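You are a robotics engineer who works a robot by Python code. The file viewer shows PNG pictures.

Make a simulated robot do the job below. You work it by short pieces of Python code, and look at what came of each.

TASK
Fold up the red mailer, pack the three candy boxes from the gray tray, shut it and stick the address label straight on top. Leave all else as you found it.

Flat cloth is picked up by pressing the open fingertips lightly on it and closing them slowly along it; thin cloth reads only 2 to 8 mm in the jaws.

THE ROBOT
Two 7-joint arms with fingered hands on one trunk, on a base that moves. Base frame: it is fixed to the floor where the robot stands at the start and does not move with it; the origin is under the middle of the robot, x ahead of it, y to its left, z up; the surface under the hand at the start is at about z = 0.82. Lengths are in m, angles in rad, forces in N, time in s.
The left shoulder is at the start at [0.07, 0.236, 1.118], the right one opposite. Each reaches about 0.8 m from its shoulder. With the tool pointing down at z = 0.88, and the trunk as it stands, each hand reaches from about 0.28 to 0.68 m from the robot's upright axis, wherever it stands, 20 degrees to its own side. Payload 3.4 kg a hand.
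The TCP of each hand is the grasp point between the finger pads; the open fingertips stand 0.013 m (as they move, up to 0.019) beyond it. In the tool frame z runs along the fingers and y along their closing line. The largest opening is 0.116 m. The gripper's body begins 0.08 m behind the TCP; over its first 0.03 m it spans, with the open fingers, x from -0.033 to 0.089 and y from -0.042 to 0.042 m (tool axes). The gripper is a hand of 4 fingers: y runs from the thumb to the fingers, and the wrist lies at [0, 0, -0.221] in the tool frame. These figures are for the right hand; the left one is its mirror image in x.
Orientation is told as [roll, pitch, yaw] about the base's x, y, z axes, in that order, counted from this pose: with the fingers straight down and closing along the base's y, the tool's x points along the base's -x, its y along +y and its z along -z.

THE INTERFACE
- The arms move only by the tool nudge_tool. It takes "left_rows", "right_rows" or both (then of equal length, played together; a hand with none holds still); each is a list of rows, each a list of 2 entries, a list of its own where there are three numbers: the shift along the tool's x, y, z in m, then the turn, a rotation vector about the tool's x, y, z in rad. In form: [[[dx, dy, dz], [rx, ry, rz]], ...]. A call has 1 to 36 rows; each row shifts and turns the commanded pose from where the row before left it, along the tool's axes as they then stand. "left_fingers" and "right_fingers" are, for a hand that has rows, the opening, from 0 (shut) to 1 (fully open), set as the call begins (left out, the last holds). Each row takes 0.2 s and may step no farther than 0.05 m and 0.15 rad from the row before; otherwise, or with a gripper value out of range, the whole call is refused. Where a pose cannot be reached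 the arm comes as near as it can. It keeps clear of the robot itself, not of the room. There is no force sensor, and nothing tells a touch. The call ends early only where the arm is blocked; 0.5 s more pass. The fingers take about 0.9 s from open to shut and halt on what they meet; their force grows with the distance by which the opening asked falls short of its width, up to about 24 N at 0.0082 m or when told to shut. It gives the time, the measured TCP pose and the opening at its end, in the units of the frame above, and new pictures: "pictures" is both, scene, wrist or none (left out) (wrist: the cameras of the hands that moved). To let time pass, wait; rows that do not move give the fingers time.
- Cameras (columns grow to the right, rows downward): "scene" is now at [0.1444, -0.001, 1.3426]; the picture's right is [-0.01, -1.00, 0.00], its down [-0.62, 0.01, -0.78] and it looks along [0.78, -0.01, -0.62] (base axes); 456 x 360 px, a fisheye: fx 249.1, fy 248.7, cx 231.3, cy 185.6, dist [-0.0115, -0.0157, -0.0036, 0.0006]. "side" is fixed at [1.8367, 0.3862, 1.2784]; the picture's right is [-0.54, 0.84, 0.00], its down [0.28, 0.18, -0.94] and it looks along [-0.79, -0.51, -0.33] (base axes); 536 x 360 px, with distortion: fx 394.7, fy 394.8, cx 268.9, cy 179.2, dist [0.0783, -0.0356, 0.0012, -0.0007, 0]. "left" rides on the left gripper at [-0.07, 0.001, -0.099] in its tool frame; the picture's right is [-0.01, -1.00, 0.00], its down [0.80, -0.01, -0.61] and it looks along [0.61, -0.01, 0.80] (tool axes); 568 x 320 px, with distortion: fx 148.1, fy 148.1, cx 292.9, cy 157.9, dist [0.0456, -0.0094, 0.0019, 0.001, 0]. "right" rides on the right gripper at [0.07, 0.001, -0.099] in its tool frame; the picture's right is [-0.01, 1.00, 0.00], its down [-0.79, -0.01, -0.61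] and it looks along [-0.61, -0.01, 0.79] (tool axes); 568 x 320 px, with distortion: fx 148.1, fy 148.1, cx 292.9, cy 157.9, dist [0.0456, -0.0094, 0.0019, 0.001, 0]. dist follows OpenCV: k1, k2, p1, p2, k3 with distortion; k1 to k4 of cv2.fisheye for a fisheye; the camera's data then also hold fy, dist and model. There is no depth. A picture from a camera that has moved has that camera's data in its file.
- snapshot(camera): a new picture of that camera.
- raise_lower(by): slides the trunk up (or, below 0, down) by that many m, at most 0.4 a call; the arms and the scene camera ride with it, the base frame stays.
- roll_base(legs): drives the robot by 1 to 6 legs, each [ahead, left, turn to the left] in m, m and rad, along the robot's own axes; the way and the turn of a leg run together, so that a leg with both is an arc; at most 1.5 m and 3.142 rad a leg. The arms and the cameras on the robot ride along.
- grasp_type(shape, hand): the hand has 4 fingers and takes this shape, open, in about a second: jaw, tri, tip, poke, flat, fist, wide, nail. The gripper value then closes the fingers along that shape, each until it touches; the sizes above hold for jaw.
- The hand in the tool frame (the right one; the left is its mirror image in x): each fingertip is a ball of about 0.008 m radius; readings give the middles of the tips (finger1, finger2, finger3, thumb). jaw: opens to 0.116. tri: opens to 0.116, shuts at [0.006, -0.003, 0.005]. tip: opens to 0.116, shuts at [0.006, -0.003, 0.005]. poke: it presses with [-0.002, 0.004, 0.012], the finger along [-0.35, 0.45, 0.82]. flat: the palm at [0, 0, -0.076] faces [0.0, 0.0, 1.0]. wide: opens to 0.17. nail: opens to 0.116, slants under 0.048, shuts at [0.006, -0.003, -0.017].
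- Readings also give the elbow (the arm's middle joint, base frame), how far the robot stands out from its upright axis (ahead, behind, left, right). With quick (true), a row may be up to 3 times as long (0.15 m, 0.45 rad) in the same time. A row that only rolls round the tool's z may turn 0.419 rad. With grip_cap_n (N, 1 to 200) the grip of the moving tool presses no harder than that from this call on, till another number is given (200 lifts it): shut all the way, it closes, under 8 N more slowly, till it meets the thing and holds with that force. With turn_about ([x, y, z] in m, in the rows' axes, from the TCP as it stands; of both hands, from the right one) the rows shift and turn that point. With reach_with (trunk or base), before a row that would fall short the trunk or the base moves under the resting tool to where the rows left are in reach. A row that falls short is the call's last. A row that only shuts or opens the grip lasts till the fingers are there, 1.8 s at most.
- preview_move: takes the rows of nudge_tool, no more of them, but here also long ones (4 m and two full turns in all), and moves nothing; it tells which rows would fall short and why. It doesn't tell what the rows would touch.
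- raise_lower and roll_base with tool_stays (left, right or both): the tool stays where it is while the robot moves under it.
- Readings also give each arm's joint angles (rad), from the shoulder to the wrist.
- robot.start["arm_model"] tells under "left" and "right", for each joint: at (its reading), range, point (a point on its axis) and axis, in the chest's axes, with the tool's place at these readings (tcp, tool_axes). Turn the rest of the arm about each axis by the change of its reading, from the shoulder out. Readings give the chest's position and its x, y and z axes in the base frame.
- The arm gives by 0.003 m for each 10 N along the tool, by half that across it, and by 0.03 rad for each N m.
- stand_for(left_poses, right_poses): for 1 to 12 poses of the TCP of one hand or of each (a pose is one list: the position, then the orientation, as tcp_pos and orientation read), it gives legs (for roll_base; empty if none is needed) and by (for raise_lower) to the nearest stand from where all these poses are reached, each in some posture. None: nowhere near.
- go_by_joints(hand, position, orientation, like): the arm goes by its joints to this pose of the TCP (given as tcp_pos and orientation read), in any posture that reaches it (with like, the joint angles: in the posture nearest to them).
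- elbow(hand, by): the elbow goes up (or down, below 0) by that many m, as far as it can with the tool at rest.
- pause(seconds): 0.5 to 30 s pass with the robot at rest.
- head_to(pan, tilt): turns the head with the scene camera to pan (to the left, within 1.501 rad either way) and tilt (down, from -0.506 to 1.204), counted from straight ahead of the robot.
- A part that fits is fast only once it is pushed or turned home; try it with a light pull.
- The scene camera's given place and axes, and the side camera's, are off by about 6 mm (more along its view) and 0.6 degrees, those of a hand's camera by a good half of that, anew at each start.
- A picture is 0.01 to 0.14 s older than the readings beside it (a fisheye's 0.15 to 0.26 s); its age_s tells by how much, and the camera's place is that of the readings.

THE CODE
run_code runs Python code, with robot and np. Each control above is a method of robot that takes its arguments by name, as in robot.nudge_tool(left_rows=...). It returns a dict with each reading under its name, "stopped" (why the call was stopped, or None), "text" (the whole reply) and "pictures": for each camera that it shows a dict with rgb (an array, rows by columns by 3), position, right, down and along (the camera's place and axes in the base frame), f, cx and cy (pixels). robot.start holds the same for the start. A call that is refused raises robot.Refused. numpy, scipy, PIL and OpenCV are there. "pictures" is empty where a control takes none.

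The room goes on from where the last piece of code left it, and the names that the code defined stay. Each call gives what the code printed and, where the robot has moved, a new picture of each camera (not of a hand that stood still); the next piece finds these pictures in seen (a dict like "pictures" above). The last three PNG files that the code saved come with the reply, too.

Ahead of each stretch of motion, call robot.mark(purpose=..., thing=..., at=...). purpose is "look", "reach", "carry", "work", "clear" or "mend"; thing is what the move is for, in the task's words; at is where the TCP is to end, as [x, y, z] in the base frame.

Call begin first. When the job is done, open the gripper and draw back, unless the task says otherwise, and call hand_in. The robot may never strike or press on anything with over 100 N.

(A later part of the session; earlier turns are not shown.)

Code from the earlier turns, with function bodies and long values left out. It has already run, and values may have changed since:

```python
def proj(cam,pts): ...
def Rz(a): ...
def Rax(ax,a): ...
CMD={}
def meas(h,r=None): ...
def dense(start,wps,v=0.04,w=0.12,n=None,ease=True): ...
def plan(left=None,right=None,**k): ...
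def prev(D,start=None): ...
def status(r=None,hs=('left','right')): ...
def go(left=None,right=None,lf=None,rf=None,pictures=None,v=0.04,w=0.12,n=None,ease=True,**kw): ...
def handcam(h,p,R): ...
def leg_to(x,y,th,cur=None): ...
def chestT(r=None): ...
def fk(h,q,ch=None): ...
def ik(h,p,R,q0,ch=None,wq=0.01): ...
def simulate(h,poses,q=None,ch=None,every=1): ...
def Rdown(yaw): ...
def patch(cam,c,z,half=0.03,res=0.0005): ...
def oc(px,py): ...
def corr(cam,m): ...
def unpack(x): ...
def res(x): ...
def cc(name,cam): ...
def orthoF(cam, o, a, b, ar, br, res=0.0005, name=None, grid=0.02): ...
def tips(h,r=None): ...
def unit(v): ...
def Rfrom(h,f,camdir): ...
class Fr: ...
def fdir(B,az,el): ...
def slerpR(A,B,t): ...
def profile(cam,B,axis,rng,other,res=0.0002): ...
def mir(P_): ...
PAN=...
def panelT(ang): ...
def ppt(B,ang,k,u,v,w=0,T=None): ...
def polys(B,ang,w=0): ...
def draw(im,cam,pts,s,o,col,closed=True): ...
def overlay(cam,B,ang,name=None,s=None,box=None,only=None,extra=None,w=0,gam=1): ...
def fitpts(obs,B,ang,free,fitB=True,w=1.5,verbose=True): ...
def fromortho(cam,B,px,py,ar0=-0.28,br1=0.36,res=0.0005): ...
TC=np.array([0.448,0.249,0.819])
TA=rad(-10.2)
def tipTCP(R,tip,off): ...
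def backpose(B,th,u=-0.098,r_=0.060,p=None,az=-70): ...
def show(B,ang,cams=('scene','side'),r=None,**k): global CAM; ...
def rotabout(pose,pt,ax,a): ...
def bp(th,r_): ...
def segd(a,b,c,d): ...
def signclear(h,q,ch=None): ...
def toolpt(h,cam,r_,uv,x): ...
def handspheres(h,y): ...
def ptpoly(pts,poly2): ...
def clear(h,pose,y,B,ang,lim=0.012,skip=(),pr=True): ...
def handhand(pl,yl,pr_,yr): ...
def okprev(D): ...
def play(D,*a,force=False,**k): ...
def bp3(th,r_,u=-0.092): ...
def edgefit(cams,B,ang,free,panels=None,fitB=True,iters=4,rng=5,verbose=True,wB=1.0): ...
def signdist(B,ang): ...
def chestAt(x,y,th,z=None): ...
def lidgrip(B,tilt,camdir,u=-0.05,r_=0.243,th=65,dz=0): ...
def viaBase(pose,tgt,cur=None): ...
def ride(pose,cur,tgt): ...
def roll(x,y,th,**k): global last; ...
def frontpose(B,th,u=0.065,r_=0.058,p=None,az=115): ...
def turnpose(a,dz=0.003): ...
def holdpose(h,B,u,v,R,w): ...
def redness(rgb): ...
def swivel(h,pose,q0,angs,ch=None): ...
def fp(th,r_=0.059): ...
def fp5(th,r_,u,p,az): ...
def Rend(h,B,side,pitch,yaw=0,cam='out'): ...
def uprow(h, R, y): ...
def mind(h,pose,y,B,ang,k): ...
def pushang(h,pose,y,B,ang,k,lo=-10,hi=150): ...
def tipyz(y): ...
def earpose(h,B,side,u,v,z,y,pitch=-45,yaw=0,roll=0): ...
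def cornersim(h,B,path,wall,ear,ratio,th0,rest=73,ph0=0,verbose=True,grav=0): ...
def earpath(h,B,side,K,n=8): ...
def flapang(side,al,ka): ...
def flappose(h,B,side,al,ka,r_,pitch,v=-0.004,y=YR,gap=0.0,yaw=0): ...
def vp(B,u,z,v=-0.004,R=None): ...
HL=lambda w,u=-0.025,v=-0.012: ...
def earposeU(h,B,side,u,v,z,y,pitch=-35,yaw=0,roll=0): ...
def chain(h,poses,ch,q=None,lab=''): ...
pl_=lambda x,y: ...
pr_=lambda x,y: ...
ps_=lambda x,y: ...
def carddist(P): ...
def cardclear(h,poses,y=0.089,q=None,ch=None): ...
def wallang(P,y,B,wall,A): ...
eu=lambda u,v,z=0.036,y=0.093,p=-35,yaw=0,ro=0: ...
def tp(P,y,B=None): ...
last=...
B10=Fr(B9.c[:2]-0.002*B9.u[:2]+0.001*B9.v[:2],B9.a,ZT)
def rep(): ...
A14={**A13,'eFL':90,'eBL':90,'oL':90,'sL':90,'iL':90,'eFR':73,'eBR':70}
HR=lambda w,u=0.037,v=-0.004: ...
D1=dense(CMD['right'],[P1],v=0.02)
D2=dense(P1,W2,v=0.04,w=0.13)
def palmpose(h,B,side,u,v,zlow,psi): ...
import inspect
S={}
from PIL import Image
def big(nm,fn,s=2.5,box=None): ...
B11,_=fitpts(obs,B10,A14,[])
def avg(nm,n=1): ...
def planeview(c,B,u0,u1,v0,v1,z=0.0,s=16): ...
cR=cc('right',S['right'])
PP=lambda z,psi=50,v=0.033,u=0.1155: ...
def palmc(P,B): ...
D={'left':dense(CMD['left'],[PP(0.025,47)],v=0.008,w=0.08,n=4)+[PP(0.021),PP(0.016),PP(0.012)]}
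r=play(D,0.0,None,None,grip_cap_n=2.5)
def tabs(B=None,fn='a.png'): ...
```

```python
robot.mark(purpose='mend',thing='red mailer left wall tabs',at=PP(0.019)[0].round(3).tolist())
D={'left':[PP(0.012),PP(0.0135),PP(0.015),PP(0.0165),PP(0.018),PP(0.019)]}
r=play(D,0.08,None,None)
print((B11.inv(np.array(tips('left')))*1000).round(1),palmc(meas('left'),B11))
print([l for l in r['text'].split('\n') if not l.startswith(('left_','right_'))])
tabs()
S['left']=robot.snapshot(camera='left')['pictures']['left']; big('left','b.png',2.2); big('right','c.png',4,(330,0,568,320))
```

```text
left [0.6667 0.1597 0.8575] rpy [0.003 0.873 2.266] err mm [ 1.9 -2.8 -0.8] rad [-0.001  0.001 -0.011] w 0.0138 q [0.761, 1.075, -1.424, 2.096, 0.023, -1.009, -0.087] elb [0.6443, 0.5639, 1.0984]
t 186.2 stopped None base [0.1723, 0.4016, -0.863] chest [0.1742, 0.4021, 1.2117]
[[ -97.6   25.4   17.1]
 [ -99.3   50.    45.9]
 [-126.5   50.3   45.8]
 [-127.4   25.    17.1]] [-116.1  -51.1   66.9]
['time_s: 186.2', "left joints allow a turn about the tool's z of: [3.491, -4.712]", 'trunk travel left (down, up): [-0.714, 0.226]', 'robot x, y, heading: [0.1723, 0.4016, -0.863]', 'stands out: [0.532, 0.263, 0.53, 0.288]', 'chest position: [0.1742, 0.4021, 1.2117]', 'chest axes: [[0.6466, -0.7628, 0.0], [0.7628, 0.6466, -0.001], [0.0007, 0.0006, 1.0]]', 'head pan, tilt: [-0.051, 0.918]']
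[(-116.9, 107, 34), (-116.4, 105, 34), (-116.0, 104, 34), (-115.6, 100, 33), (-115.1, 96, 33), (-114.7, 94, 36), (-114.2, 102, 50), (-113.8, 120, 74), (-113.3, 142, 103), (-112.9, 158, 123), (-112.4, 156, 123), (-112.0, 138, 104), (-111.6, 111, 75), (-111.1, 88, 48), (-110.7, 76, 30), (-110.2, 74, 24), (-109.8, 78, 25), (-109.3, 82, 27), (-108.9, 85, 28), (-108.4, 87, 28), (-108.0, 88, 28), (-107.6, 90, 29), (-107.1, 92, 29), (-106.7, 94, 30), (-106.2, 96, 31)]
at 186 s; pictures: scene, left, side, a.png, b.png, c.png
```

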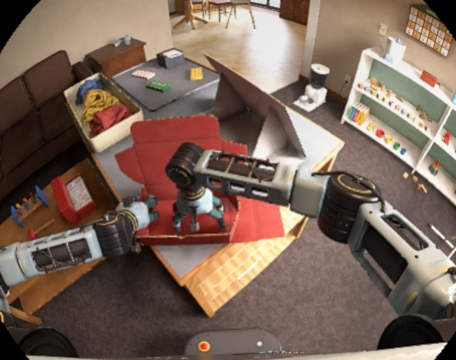

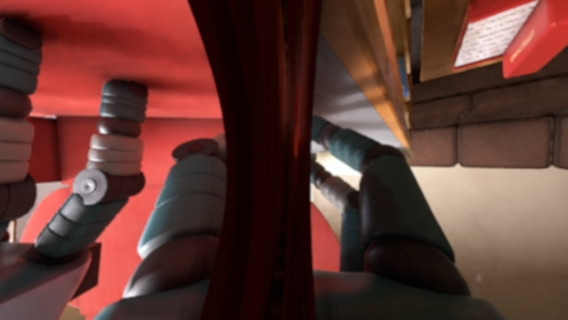

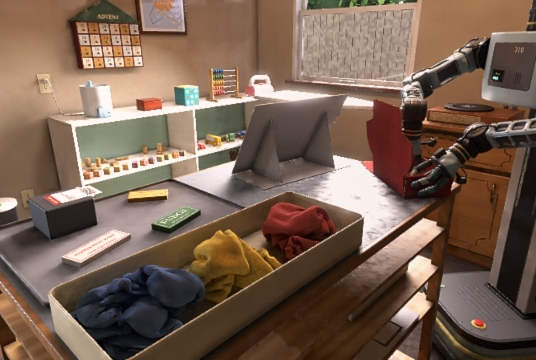

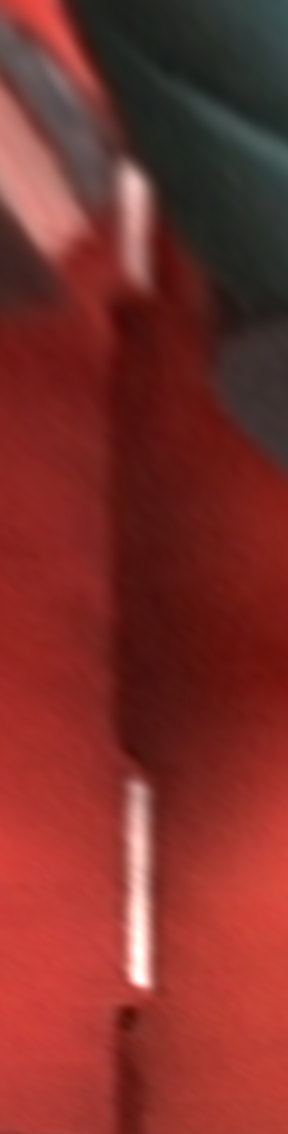

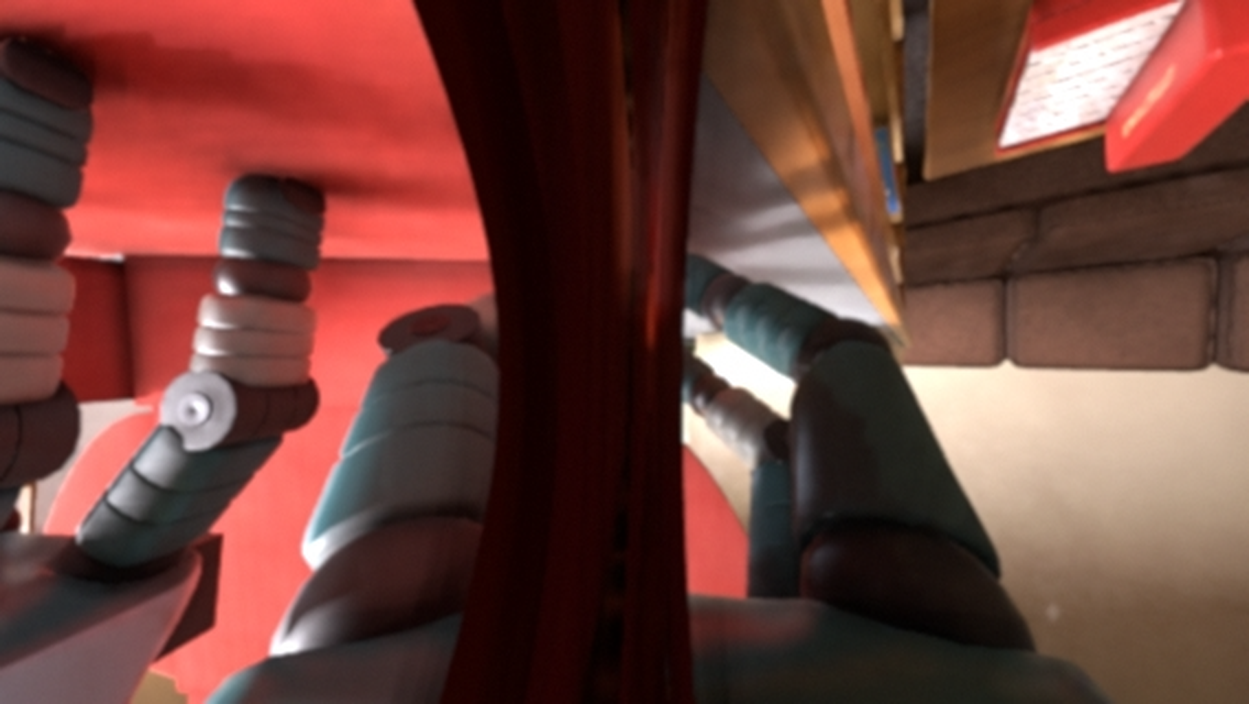

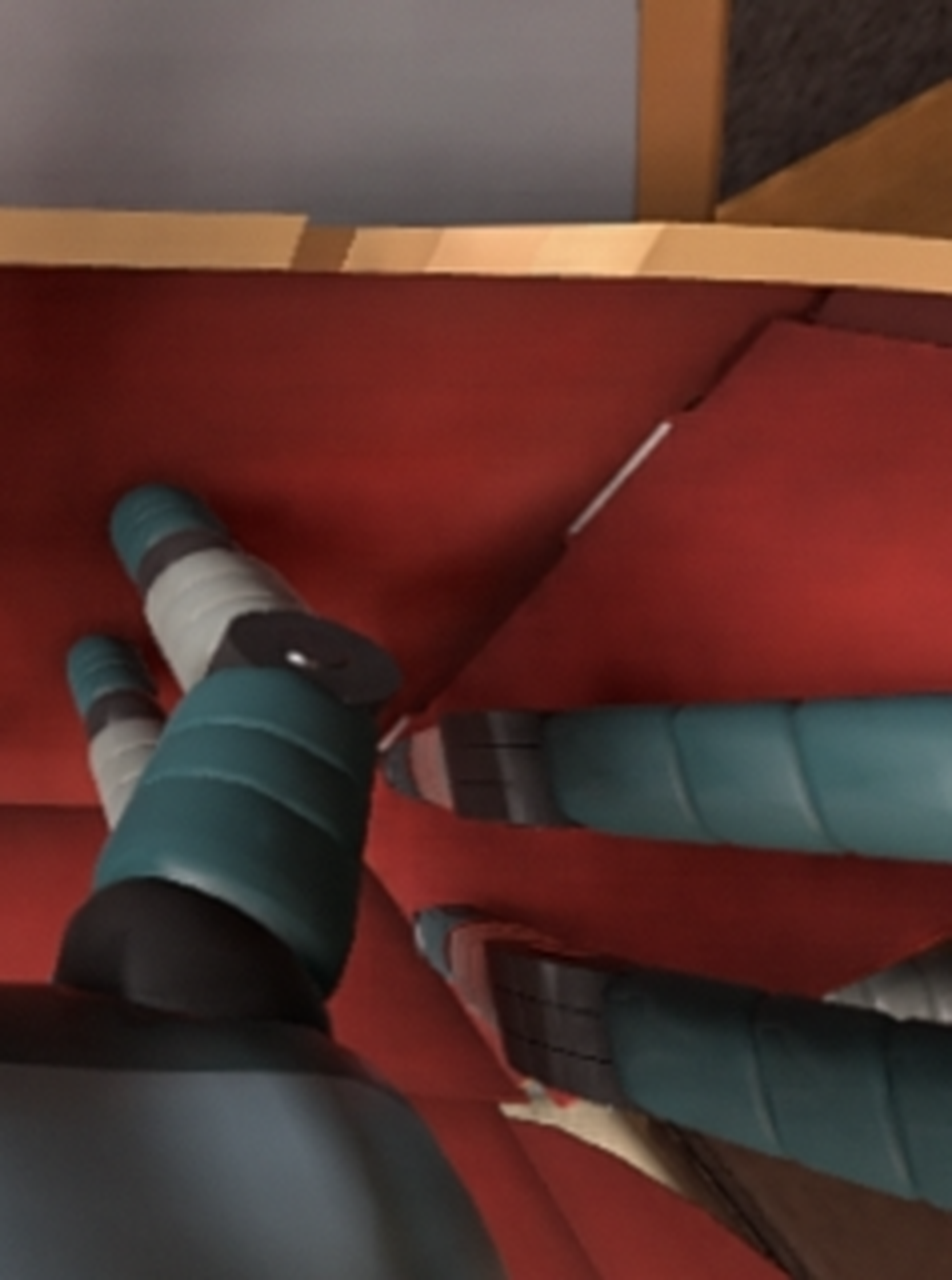

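```python
robot.mark(purpose='work',thing='red mailer left wall tabs',at=PP(0.010)[0].round(3).tolist())
r=play({'left':[PP(0.015),PP(0.0115),PP(0.010)]},None,None,None,quiet=True)
status(hs=('left',))
r=play({'left':[PP(0.010)]*5},0.0,None,None,grip_cap_n=12)
print((B11.inv(np.array(tips('left')))*1000).round(1),palmc(meas('left'),B11))
print([l for l in r['text'].split('\n') if not l.startswith(('left_','right_'))])
def tabs(B=None,fn='a.png',c0=None):
    B=B or B11
    S['right']=robot.snapshot(camera='right')['pictures']['right']; c=dict(c0 or cR); c['rgb']=S['right']['rgb']
    a,us,vs=planeview(c,B,-128,-96,-66,60,s=9)
    Image.fromarray(np.clip(a*1.7,0,255).astype('uint8')).save(fn)
    m=(vs<-30)&(vs>-46); pr=a[m].mean(0)
    print([(round(float(u),1),int(x[0]),int(x[1])) for u,x in zip(us[::4],pr[::4]) if -117<u<-106])
tabs()
S['left']=robot.snapshot(camera='left')['pictures']['left']; big('left','b.png',2.2); big('right','c.png',4,(330,0,568,320))
```

```text
left [0.6654 0.1605 0.8542] rpy [0.01  0.848 2.262] err mm [ 0.6 -2.   4.9] rad [ 0.015  0.021 -0.02 ] w 0.013 q [0.766, 1.072, -1.422, 2.086, 0.056, -0.997, -0.106] elb [0.6435, 0.5627, 1.0983]
t 187.4 stopped None base [0.1724, 0.4016, -0.863] chest [0.1738, 0.4033, 1.2132]
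left [0.6658 0.1606 0.8532] rpy [0.006 0.844 2.266] err mm [ 1.  -1.9  3.9] rad [ 0.019  0.021 -0.013] w 0.0089 q [0.768, 1.07, -1.422, 2.084, 0.065, -1.004, -0.112] elb [0.6435, 0.5627, 1.0983]
t 189.1 stopped None base [0.1723, 0.4016, -0.863] chest [0.174, 0.4034, 1.2131]
[[-102.8   22.6   14.1]
 [-102.6   48.8   40.7]
 [-122.7   49.    41.2]
 [-123.    23.6   13.4]] [-116.3  -51.4   65.1]
['time_s: 189.1', "left joints allow a turn about the tool's z of: [3.491, -4.712]", 'trunk travel left (down, up): [-0.714, 0.226]', 'robot x, y, heading: [0.1723, 0.4016, -0.863]', 'stands out: [0.531, 0.263, 0.529, 0.289]', 'chest position: [0.174, 0.4034, 1.2131]', 'chest axes: [[0.6467, -0.7628, 0.0009], [0.7628, 0.6467, -0.0009], [0.0001, 0.0013, 1.0]]', 'head pan, tilt: [-0.051, 0.918]']
[(-116.9, 106, 34), (-116.4, 105, 34), (-116.0, 103, 34), (-115.6, 101, 34), (-115.1, 98, 33), (-114.7, 93, 33), (-114.2, 93, 37), (-113.8, 102, 53), (-113.3, 122, 80), (-112.9, 144, 108), (-112.4, 156, 124), (-112.0, 148, 119), (-111.6, 124, 96), (-111.1, 93, 63), (-110.7, 65, 33), (-110.2, 49, 14), (-109.8, 49, 11), (-109.3, 61, 18), (-108.9, 72, 25), (-108.4, 79, 28), (-108.0, 82, 28), (-107.6, 83, 27), (-107.1, 84, 27), (-106.7, 85, 27), (-106.2, 87, 28)]
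at 189 s; pictures: scene, left, side, a.png, b.png, c.png
```

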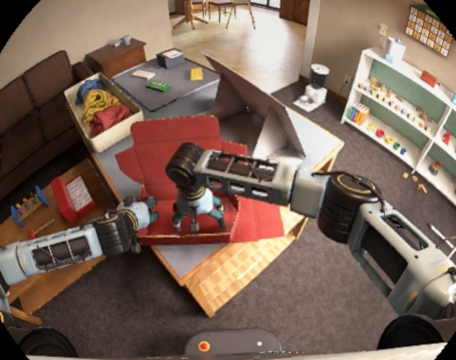

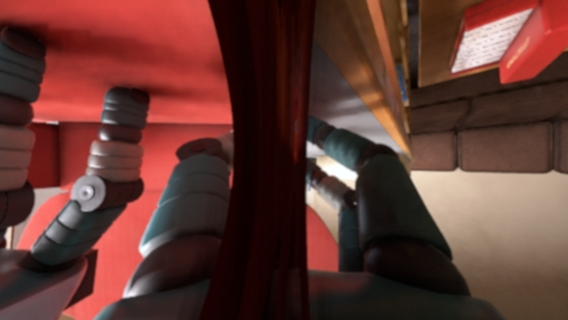

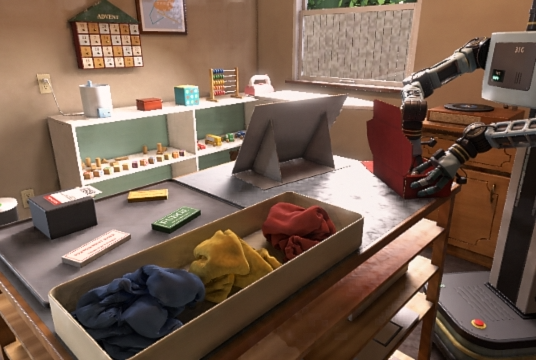

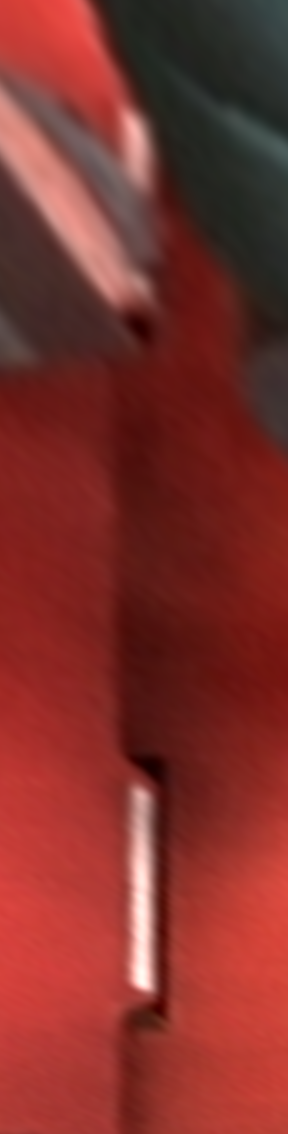

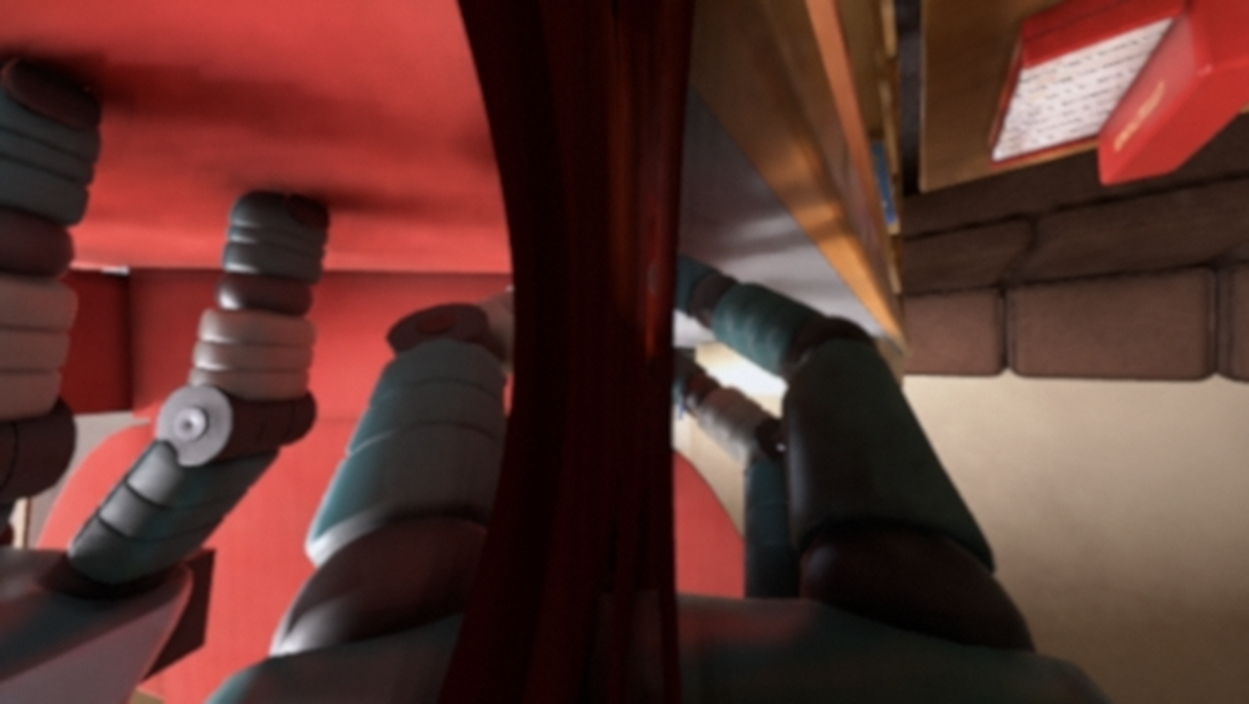

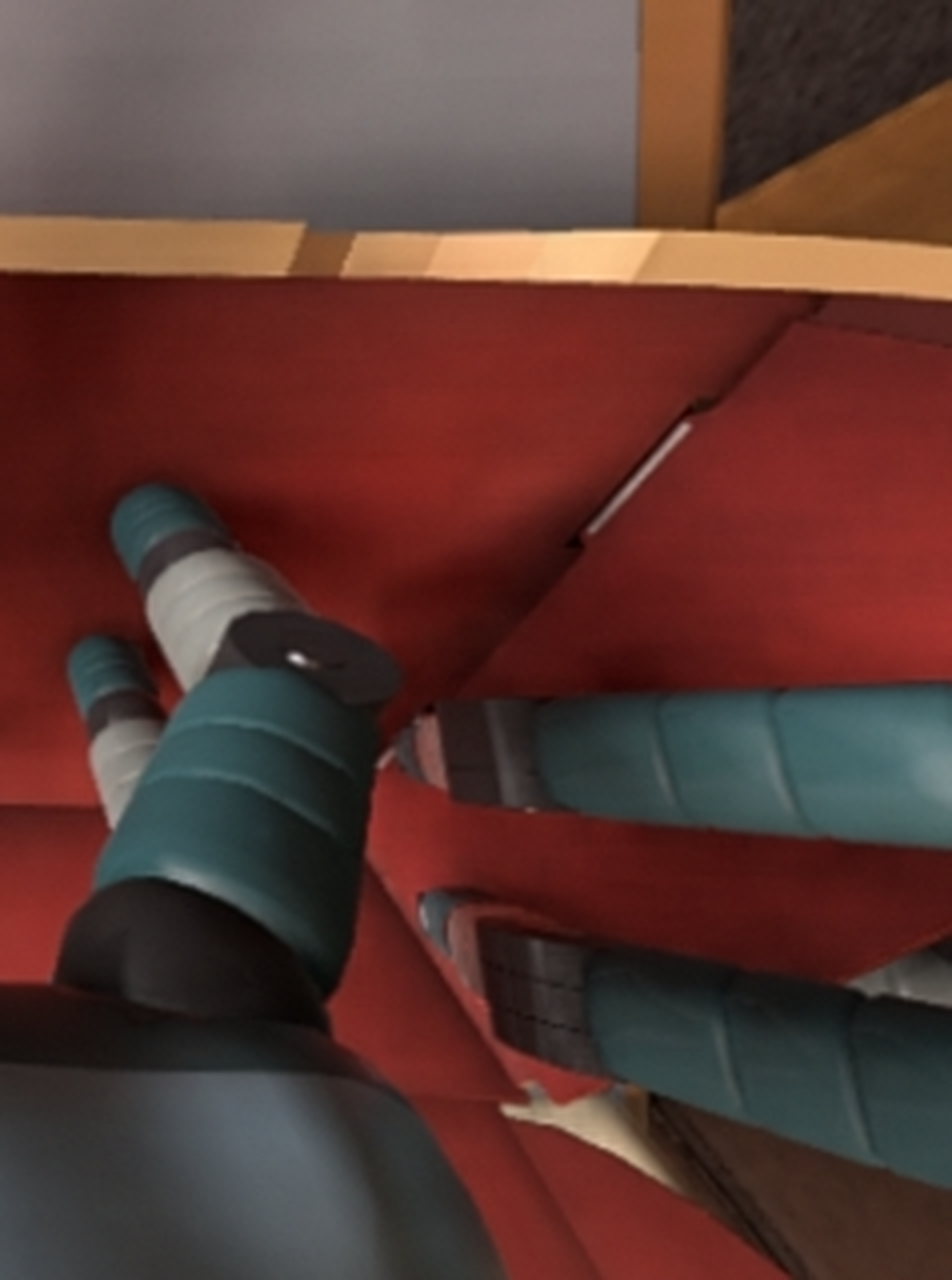

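```python
P2=lambda z,psi,v: palmpose('left',B11,-1,0.1155,v,z,psi)
robot.mark(purpose='work',thing='red mailer left wall tabs',at=P2(0.009,56,0.035)[0].round(3).tolist())
r=play({'left':[PP(0.010),P2(0.010,52,0.034),P2(0.0095,54,0.0345),P2(0.009,56,0.035),P2(0.009,56,0.035)]},0.0,None,None,grip_cap_n=4.5)
print((B11.inv(np.array(tips('left')))*1000).round(1),palmc(meas('left'),B11))
print([l for l in r['text'].split('\n') if not l.startswith(('left_','right_'))])
tabs()
S['left']=robot.snapshot(camera='left')['pictures']['left']; big('left','b.png',2.2); big('right','c.png',4,(330,0,568,320))
```

```text
left [0.6668 0.1588 0.859 ] rpy [-2.00e-03  9.18e-01  2.25e+00] err mm [ 0.8 -2.3  9.6] rad [ 0.046  0.037 -0.023] w 0.0083 q [0.77, 1.079, -1.456, 2.094, -0.054, -0.991, -0.04] elb [0.6439, 0.5644, 1.101]
t 190.4 stopped None base [0.1724, 0.4016, -0.863] chest [0.1734, 0.4041, 1.2114]
[[-102.6   26.9   18. ]
 [-102.    49.8   47.6]
 [-122.9   50.    48.3]
 [-123.2   27.6   17.6]] [-116.6  -51.7   64.5]
['time_s: 190.4', "left joints allow a turn about the tool's z of: [3.665, -4.712]", 'trunk travel left (down, up): [-0.714, 0.226]', 'robot x, y, heading: [0.1724, 0.4016, -0.863]', 'stands out: [0.533, 0.263, 0.53, 0.288]', 'chest position: [0.1734, 0.4041, 1.2114]', 'chest axes: [[0.6468, -0.7627, 0.0017], [0.7627, 0.6468, -0.0009], [-0.0004, 0.0019, 1.0]]', 'head pan, tilt: [-0.051, 0.918]']
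[(-116.9, 100, 32), (-116.4, 99, 32), (-116.0, 98, 32), (-115.6, 96, 32), (-115.1, 93, 31), (-114.7, 88, 30), (-114.2, 87, 34), (-113.8, 95, 48), (-113.3, 114, 73), (-112.9, 136, 100), (-112.4, 148, 117), (-112.0, 142, 114), (-111.6, 121, 94), (-111.1, 91, 64), (-110.7, 64, 35), (-110.2, 48, 15), (-109.8, 47, 10), (-109.3, 58, 16), (-108.9, 69, 24), (-108.4, 75, 26), (-108.0, 78, 26), (-107.6, 79, 25), (-107.1, 81, 25), (-106.7, 83, 26), (-106.2, 84, 26)]
at 190 s; pictures: scene, left, side, a.png, b.png, c.png
```

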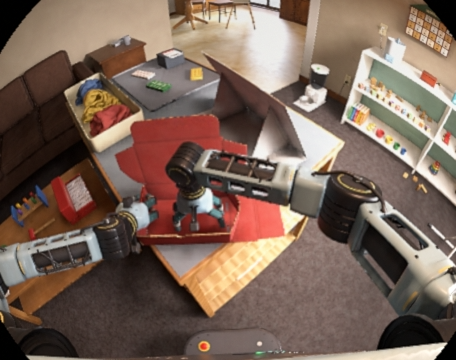

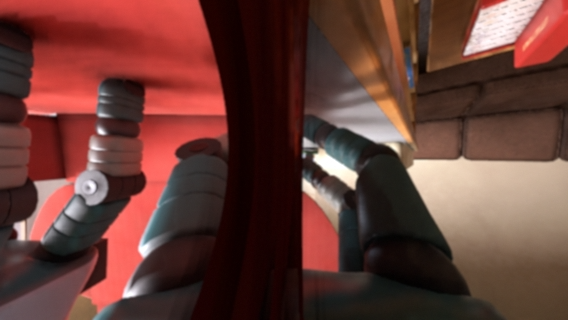

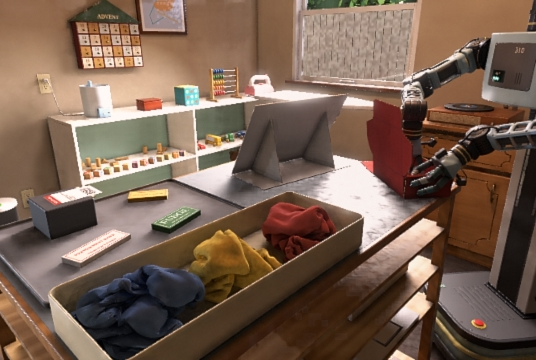

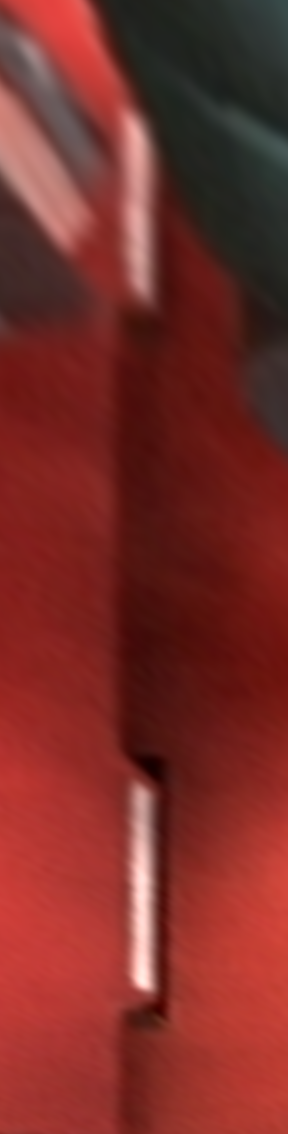

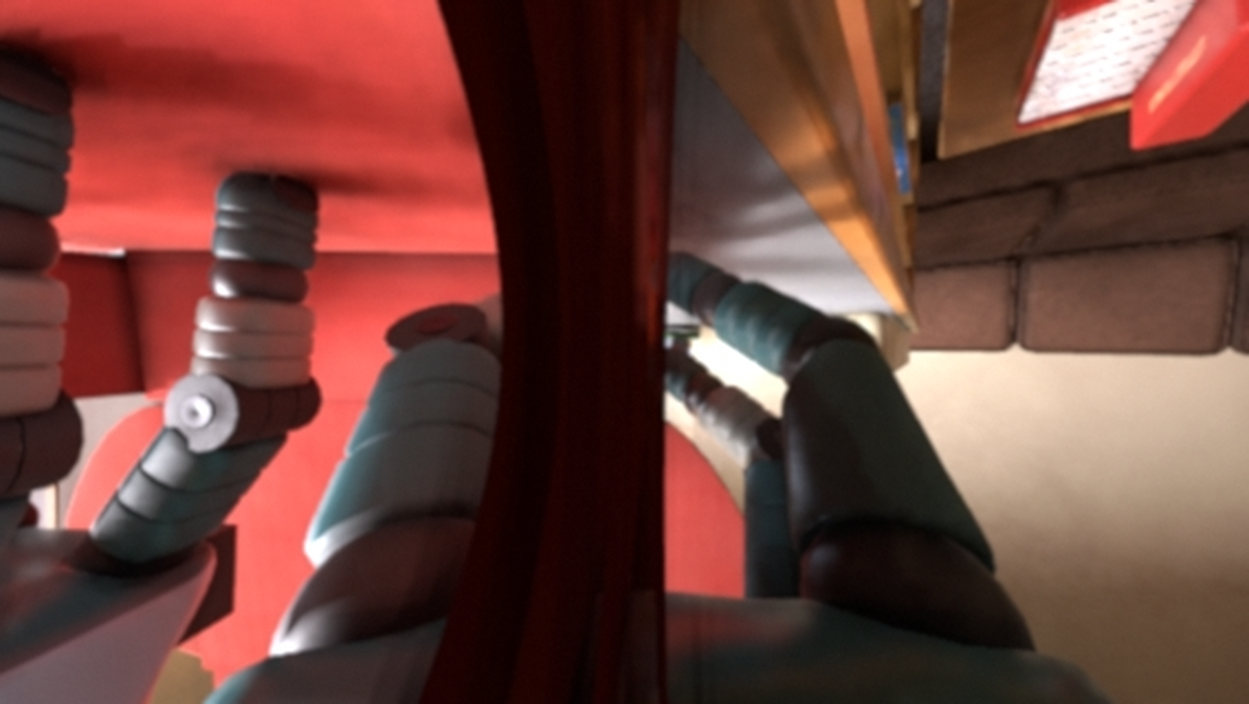

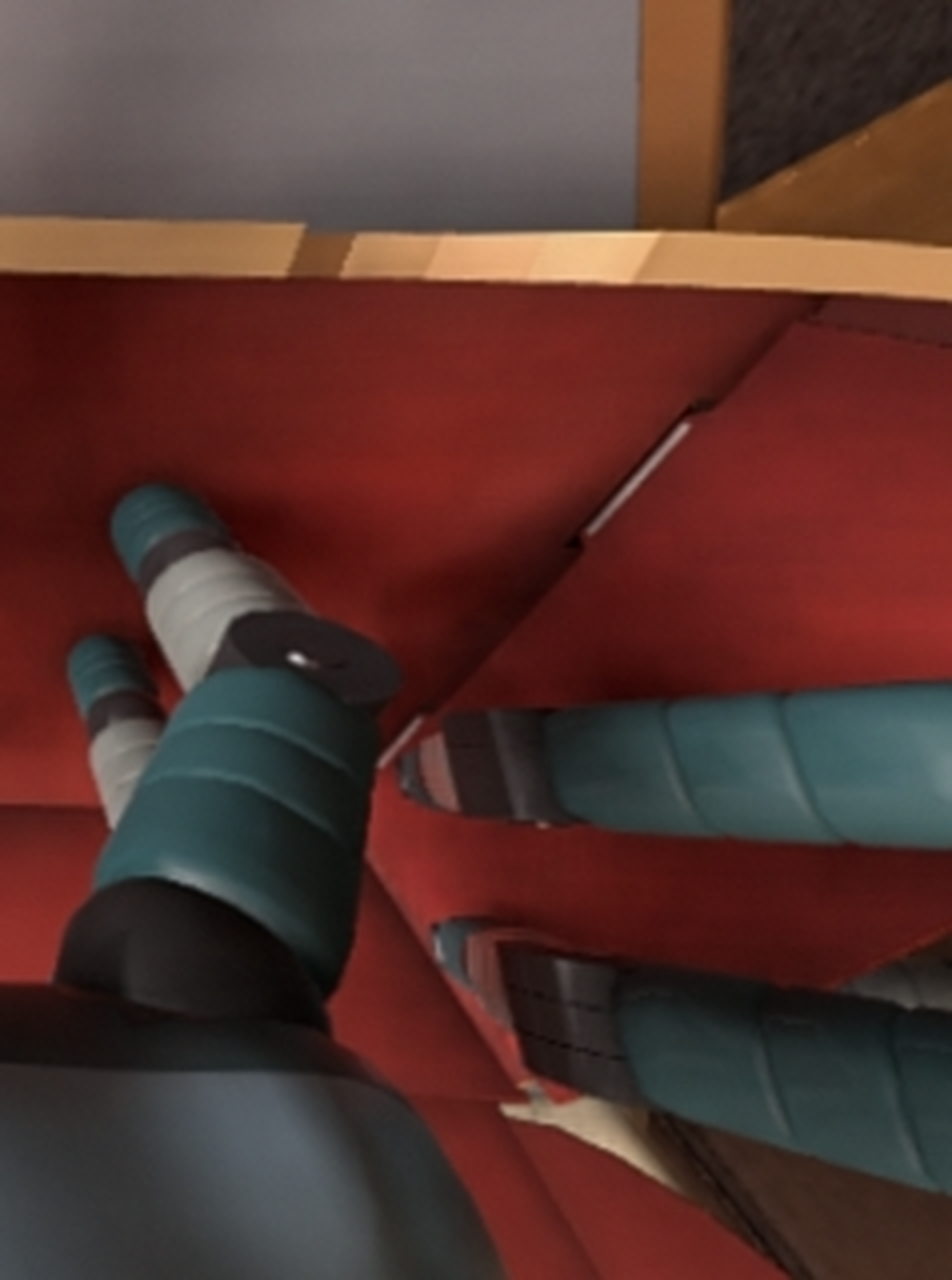

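```python
for k in ('eFL','sL','iL','oL','front','dR'): print(k,(np.array(PAN[k][3])*1000).round(1).tolist())
S['scene']=robot.snapshot(camera='scene')['pictures']['scene']
cS=cc('scene',S['scene'])
# lean of the front wall from the right camera, of the back wall from its crease
c=dict(cR); c['rgb']=S['right']['rgb']
for a in (90,87,85,83,81):
    A=dict(A14,front=a,back=a)
    print(a,proj(c,ppt(B11,A,'front',30,-139.4,1.5)).round(1),proj(c,ppt(B11,A,'back',-100,139.4,1.5)).round(1),proj(c,ppt(B11,A,'back',-115.6,139.4,1.5)).round(1))
big('right','a.png',2.4)
for u,v in ((-113,-52),(-119,-71),(-119,-40)): print(u,v,((B11.p(u/1000,v/1000,0)-TC)@Rz(TA)).round(4))
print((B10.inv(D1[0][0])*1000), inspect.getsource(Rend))
```

```text
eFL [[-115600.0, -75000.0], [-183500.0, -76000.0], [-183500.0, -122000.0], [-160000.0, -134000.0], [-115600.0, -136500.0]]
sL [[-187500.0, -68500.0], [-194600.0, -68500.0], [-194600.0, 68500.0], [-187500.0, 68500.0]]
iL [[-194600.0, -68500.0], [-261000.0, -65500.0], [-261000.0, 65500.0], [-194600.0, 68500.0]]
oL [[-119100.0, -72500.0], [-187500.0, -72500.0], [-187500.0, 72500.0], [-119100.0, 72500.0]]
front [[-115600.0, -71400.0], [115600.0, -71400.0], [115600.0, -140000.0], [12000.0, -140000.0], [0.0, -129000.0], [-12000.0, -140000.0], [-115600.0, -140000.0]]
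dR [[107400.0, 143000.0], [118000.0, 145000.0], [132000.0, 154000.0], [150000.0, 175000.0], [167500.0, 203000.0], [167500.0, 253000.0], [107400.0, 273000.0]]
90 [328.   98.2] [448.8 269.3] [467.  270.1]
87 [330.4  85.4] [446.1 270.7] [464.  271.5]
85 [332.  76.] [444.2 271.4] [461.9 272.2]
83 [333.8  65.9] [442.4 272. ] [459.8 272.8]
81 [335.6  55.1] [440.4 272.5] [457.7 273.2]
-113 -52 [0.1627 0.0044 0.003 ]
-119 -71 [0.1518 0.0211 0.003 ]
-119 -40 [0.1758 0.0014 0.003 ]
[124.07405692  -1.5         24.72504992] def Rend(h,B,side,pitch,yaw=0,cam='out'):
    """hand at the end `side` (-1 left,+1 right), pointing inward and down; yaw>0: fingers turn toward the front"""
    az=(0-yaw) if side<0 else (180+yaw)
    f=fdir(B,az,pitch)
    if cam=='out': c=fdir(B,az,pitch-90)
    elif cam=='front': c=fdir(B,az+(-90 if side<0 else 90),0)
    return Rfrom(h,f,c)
at 190 s; pictures: a.png
```

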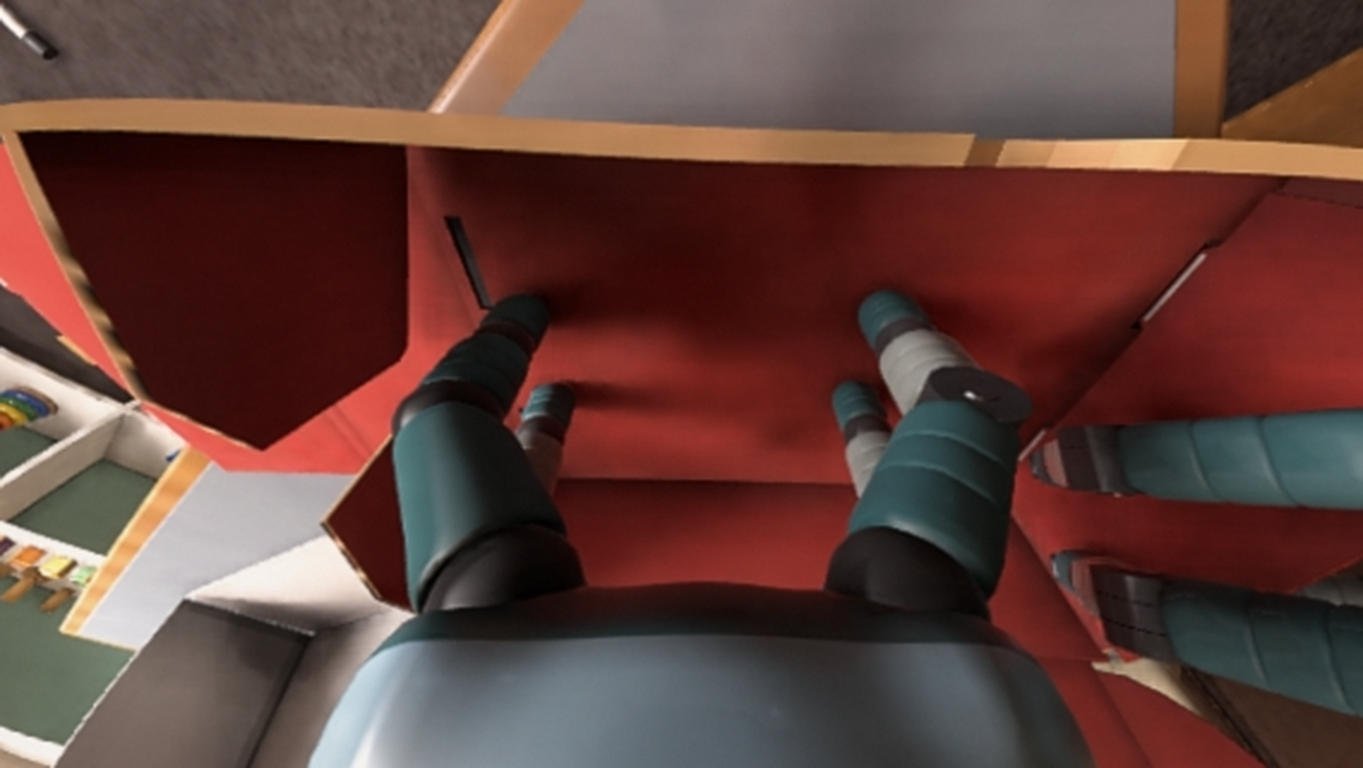

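```python
A15=dict(A14,front=83.4,back=82,eFR=70,eBR=68,sL=63,iL=117)
def reframe(P,Ba,Bb,d=(0,0,0)):
    q=Ba.inv(P[0])+np.array(d); return (Bb.p(*q),Rz(Bb.a-Ba.a)@P[1])
Rg=Rz(B11.a-B10.a)@D1[-1][1]
G=(B11.p(0.113,0,0.031),Rg)
back=[reframe(P,B10,B11) for P in D2[:15][::-1]]
wps=[(B11.p(0.039,-0.006,0.05),back[0][1])]+back[:-2]+[(B11.p(0.160,-0.006,0.048),Rg),(B11.p(0.140,-0.001,0.037),Rg),G]
Dg=dense(CMD['right'],wps,v=0.04,w=0.135)
print(len(Dg))
for i,P in enumerate(Dg):
    y=np.interp(i,[0,4,100],[0.06,0.093,0.093])
    print(i,(B11.inv(P[0])*1000).round(0),end=''); clear('right',P,y,B11,A15,lim=0.008)
print(cardclear('right',Dg,0.093))
clear('right',G,0.081,B11,dict(A15,front=90,back=90),lim=0.008)
```

```text
18
0 [39. -8. 22.]   right 
1 [40. -6. 63.]   right 
2 [ 45.  -8. 100.]   right 
3 [ 57. -12. 107.]   right 
4 [ 76. -16. 112.]   right 
5 [ 95. -20. 114.]   right 
6 [111. -22. 115.]   right 
7 [123. -24. 113.]   right 
8 [134. -26. 108.]   right 
9 [145. -27. 101.]   right 
10 [154. -28.  93.]   right 
11 [161. -27.  83.]   right 
12 [165. -25.  74.]   right 
13 [166. -20.  64.]   right 
14 [166. -15.  57.]   right dR: tipc+ 5
15 [162.  -8.  50.]   right 
16 [133.  -0.  35.]   right 
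17 [113.  -0.  31.]   right back: distc+ -1, tipc+ 4 | front: distc- 0, tipc- 6 | lid: distc+ 6 | eBR: distc+ -1, tipc+ 5 | eFR: distc- 0, tipc- 6 | dR: distc+ 0
[167, 177, 176, 163, 146, 129, 111, 91, 76, 67, 67, 75, 86, 96, 97, 88, 87, 96]
   right back: distc+ -5, tipc+ 0, tipb+ 5, distb+ 8 | front: distc- -5, tipc- 0, tipb- 5, distb- 8 | lid: distc+ 4 | eBR: distc+ -5, tipb+ 5, tipc+ 5, distb+ 8 | eFR: distc- -5, tipb- 5, tipc- 5, distb- 8 | dR: distc+ 0, proxc+ 5
at 190 s; pictures: none, as the robot has not moved
```

```python
G=(B11.p(0.117,0,0.025),Rg)
wps=[(B11.p(0.039,-0.006,0.05),back[0][1])]+back[:-2]+[(B11.p(0.164,-0.006,0.042),Rg),(B11.p(0.142,-0.001,0.030),Rg),G]
Dg=dense(CMD['right'],wps,v=0.036,w=0.135)
for i,P in enumerate(Dg):
    if i>12: print(i,(B11.inv(P[0])*1000).round(0),end=''); clear('right',P,0.093,B11,A15,lim=0.008)
robot.mark(purpose='mend',thing='red mailer front and back walls',at=G[0].round(3).tolist())
r=play({'left':[P2(0.015,53,0.0345),P2(0.0195,51,0.034)]},0.0,None,None,grip_cap_n=2.5,quiet=True)
r=play({'right':Dg[:3]},None,None,None,quiet=True)
r=play({'right':Dg[3:]},None,1.0,'both')
print((B11.inv(np.array(tips('right')))*1000).round(1))
S['right']=r['pictures']['right']; big('right','a.png',2.4)
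```

```text
13 [166. -24.  71.]   right 
14 [167. -19.  61.]   right dR: tipc+ 7
15 [167. -13.  53.]   right 
16 [164.  -6.  42.]   right 
17 [134.  -0.  28.]   right 
18 [117.  -0.  25.]   right back: distc+ 2, tipc+ 5 | front: distc- 4, tipc- 6 | eBR: distc+ 2, tipc+ 5 | eFR: distc- 4, tipc- 6 | dR: distc+ 7
right [0.4669 0.0339 0.8462] rpy [ 0.007  0.96  -2.434] err mm [-0.3 -2.1 -2.3] rad [-0.003 -0.003 -0.002] w 0.17 q [0.564, 0.564, -0.881, 1.491, 1.653, -1.0, 0.353] elb [0.0364, 0.0047, 1.0122]
t 197.1 stopped None base [0.1723, 0.4016, -0.863] chest [0.1755, 0.4004, 1.2132]
[[119.1  95.9  46.3]
 [139.9  94.9  15.7]
 [140.8 -92.2  14.6]
 [119.7 -93.2  45.2]]
at 197 s; pictures: scene, right, side, a.png
```

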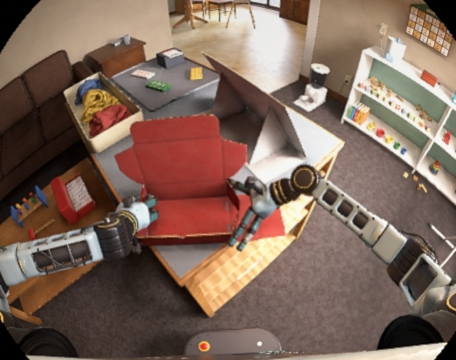

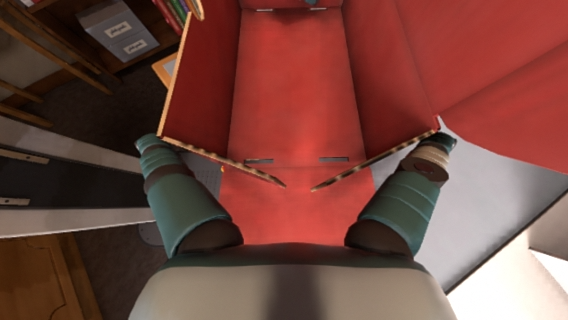

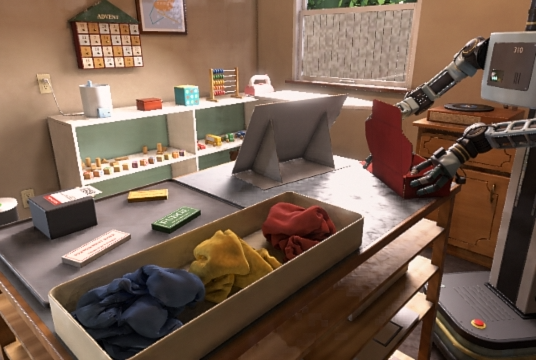

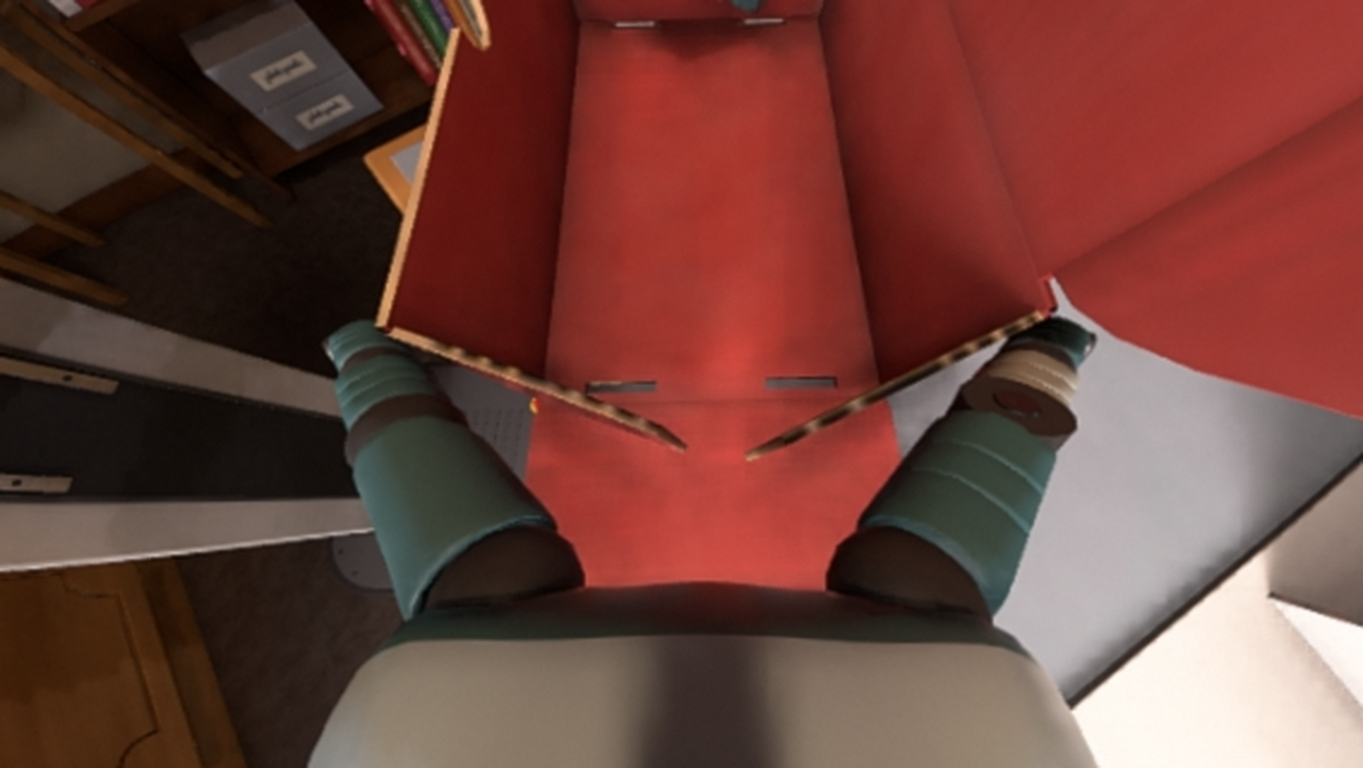

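```python
def tabz(fn='b.png'):
    S['right']=robot.snapshot(camera='right')['pictures']['right']; big('right',fn,10,(230,0,350,30)); big('right','a.png',2.4)
tabz('c.png')
robot.mark(purpose='work',thing='red mailer front and back walls',at=G[0].round(3).tolist())
G2=(B11.p(0.115,0,0.024),Rg)
r=play({'right':[G2]*3},None,0.84,None,grip_cap_n=12)
print((B11.inv(np.array(tips('right')))*1000).round(1))
tabz()
```

```text
right [0.467  0.0336 0.8459] rpy [ 0.009  0.964 -2.434] err mm [-1.8 -3.7 -1.6] rad [-0.001 -0.006 -0.004] w 0.1459 q [0.56, 0.562, -0.88, 1.491, 1.653, -0.997, 0.351] elb [0.0339, 0.0062, 1.0109]
t 198.3 stopped None base [0.1723, 0.4016, -0.863] chest [0.1758, 0.4013, 1.2122]
[[112.6  85.5  42. ]
 [131.1  76.9   7.7]
 [129.5 -73.    6.9]
 [113.4 -80.4  39.6]]
at 198 s; pictures: scene, right, side, c.png, b.png, a.png
```

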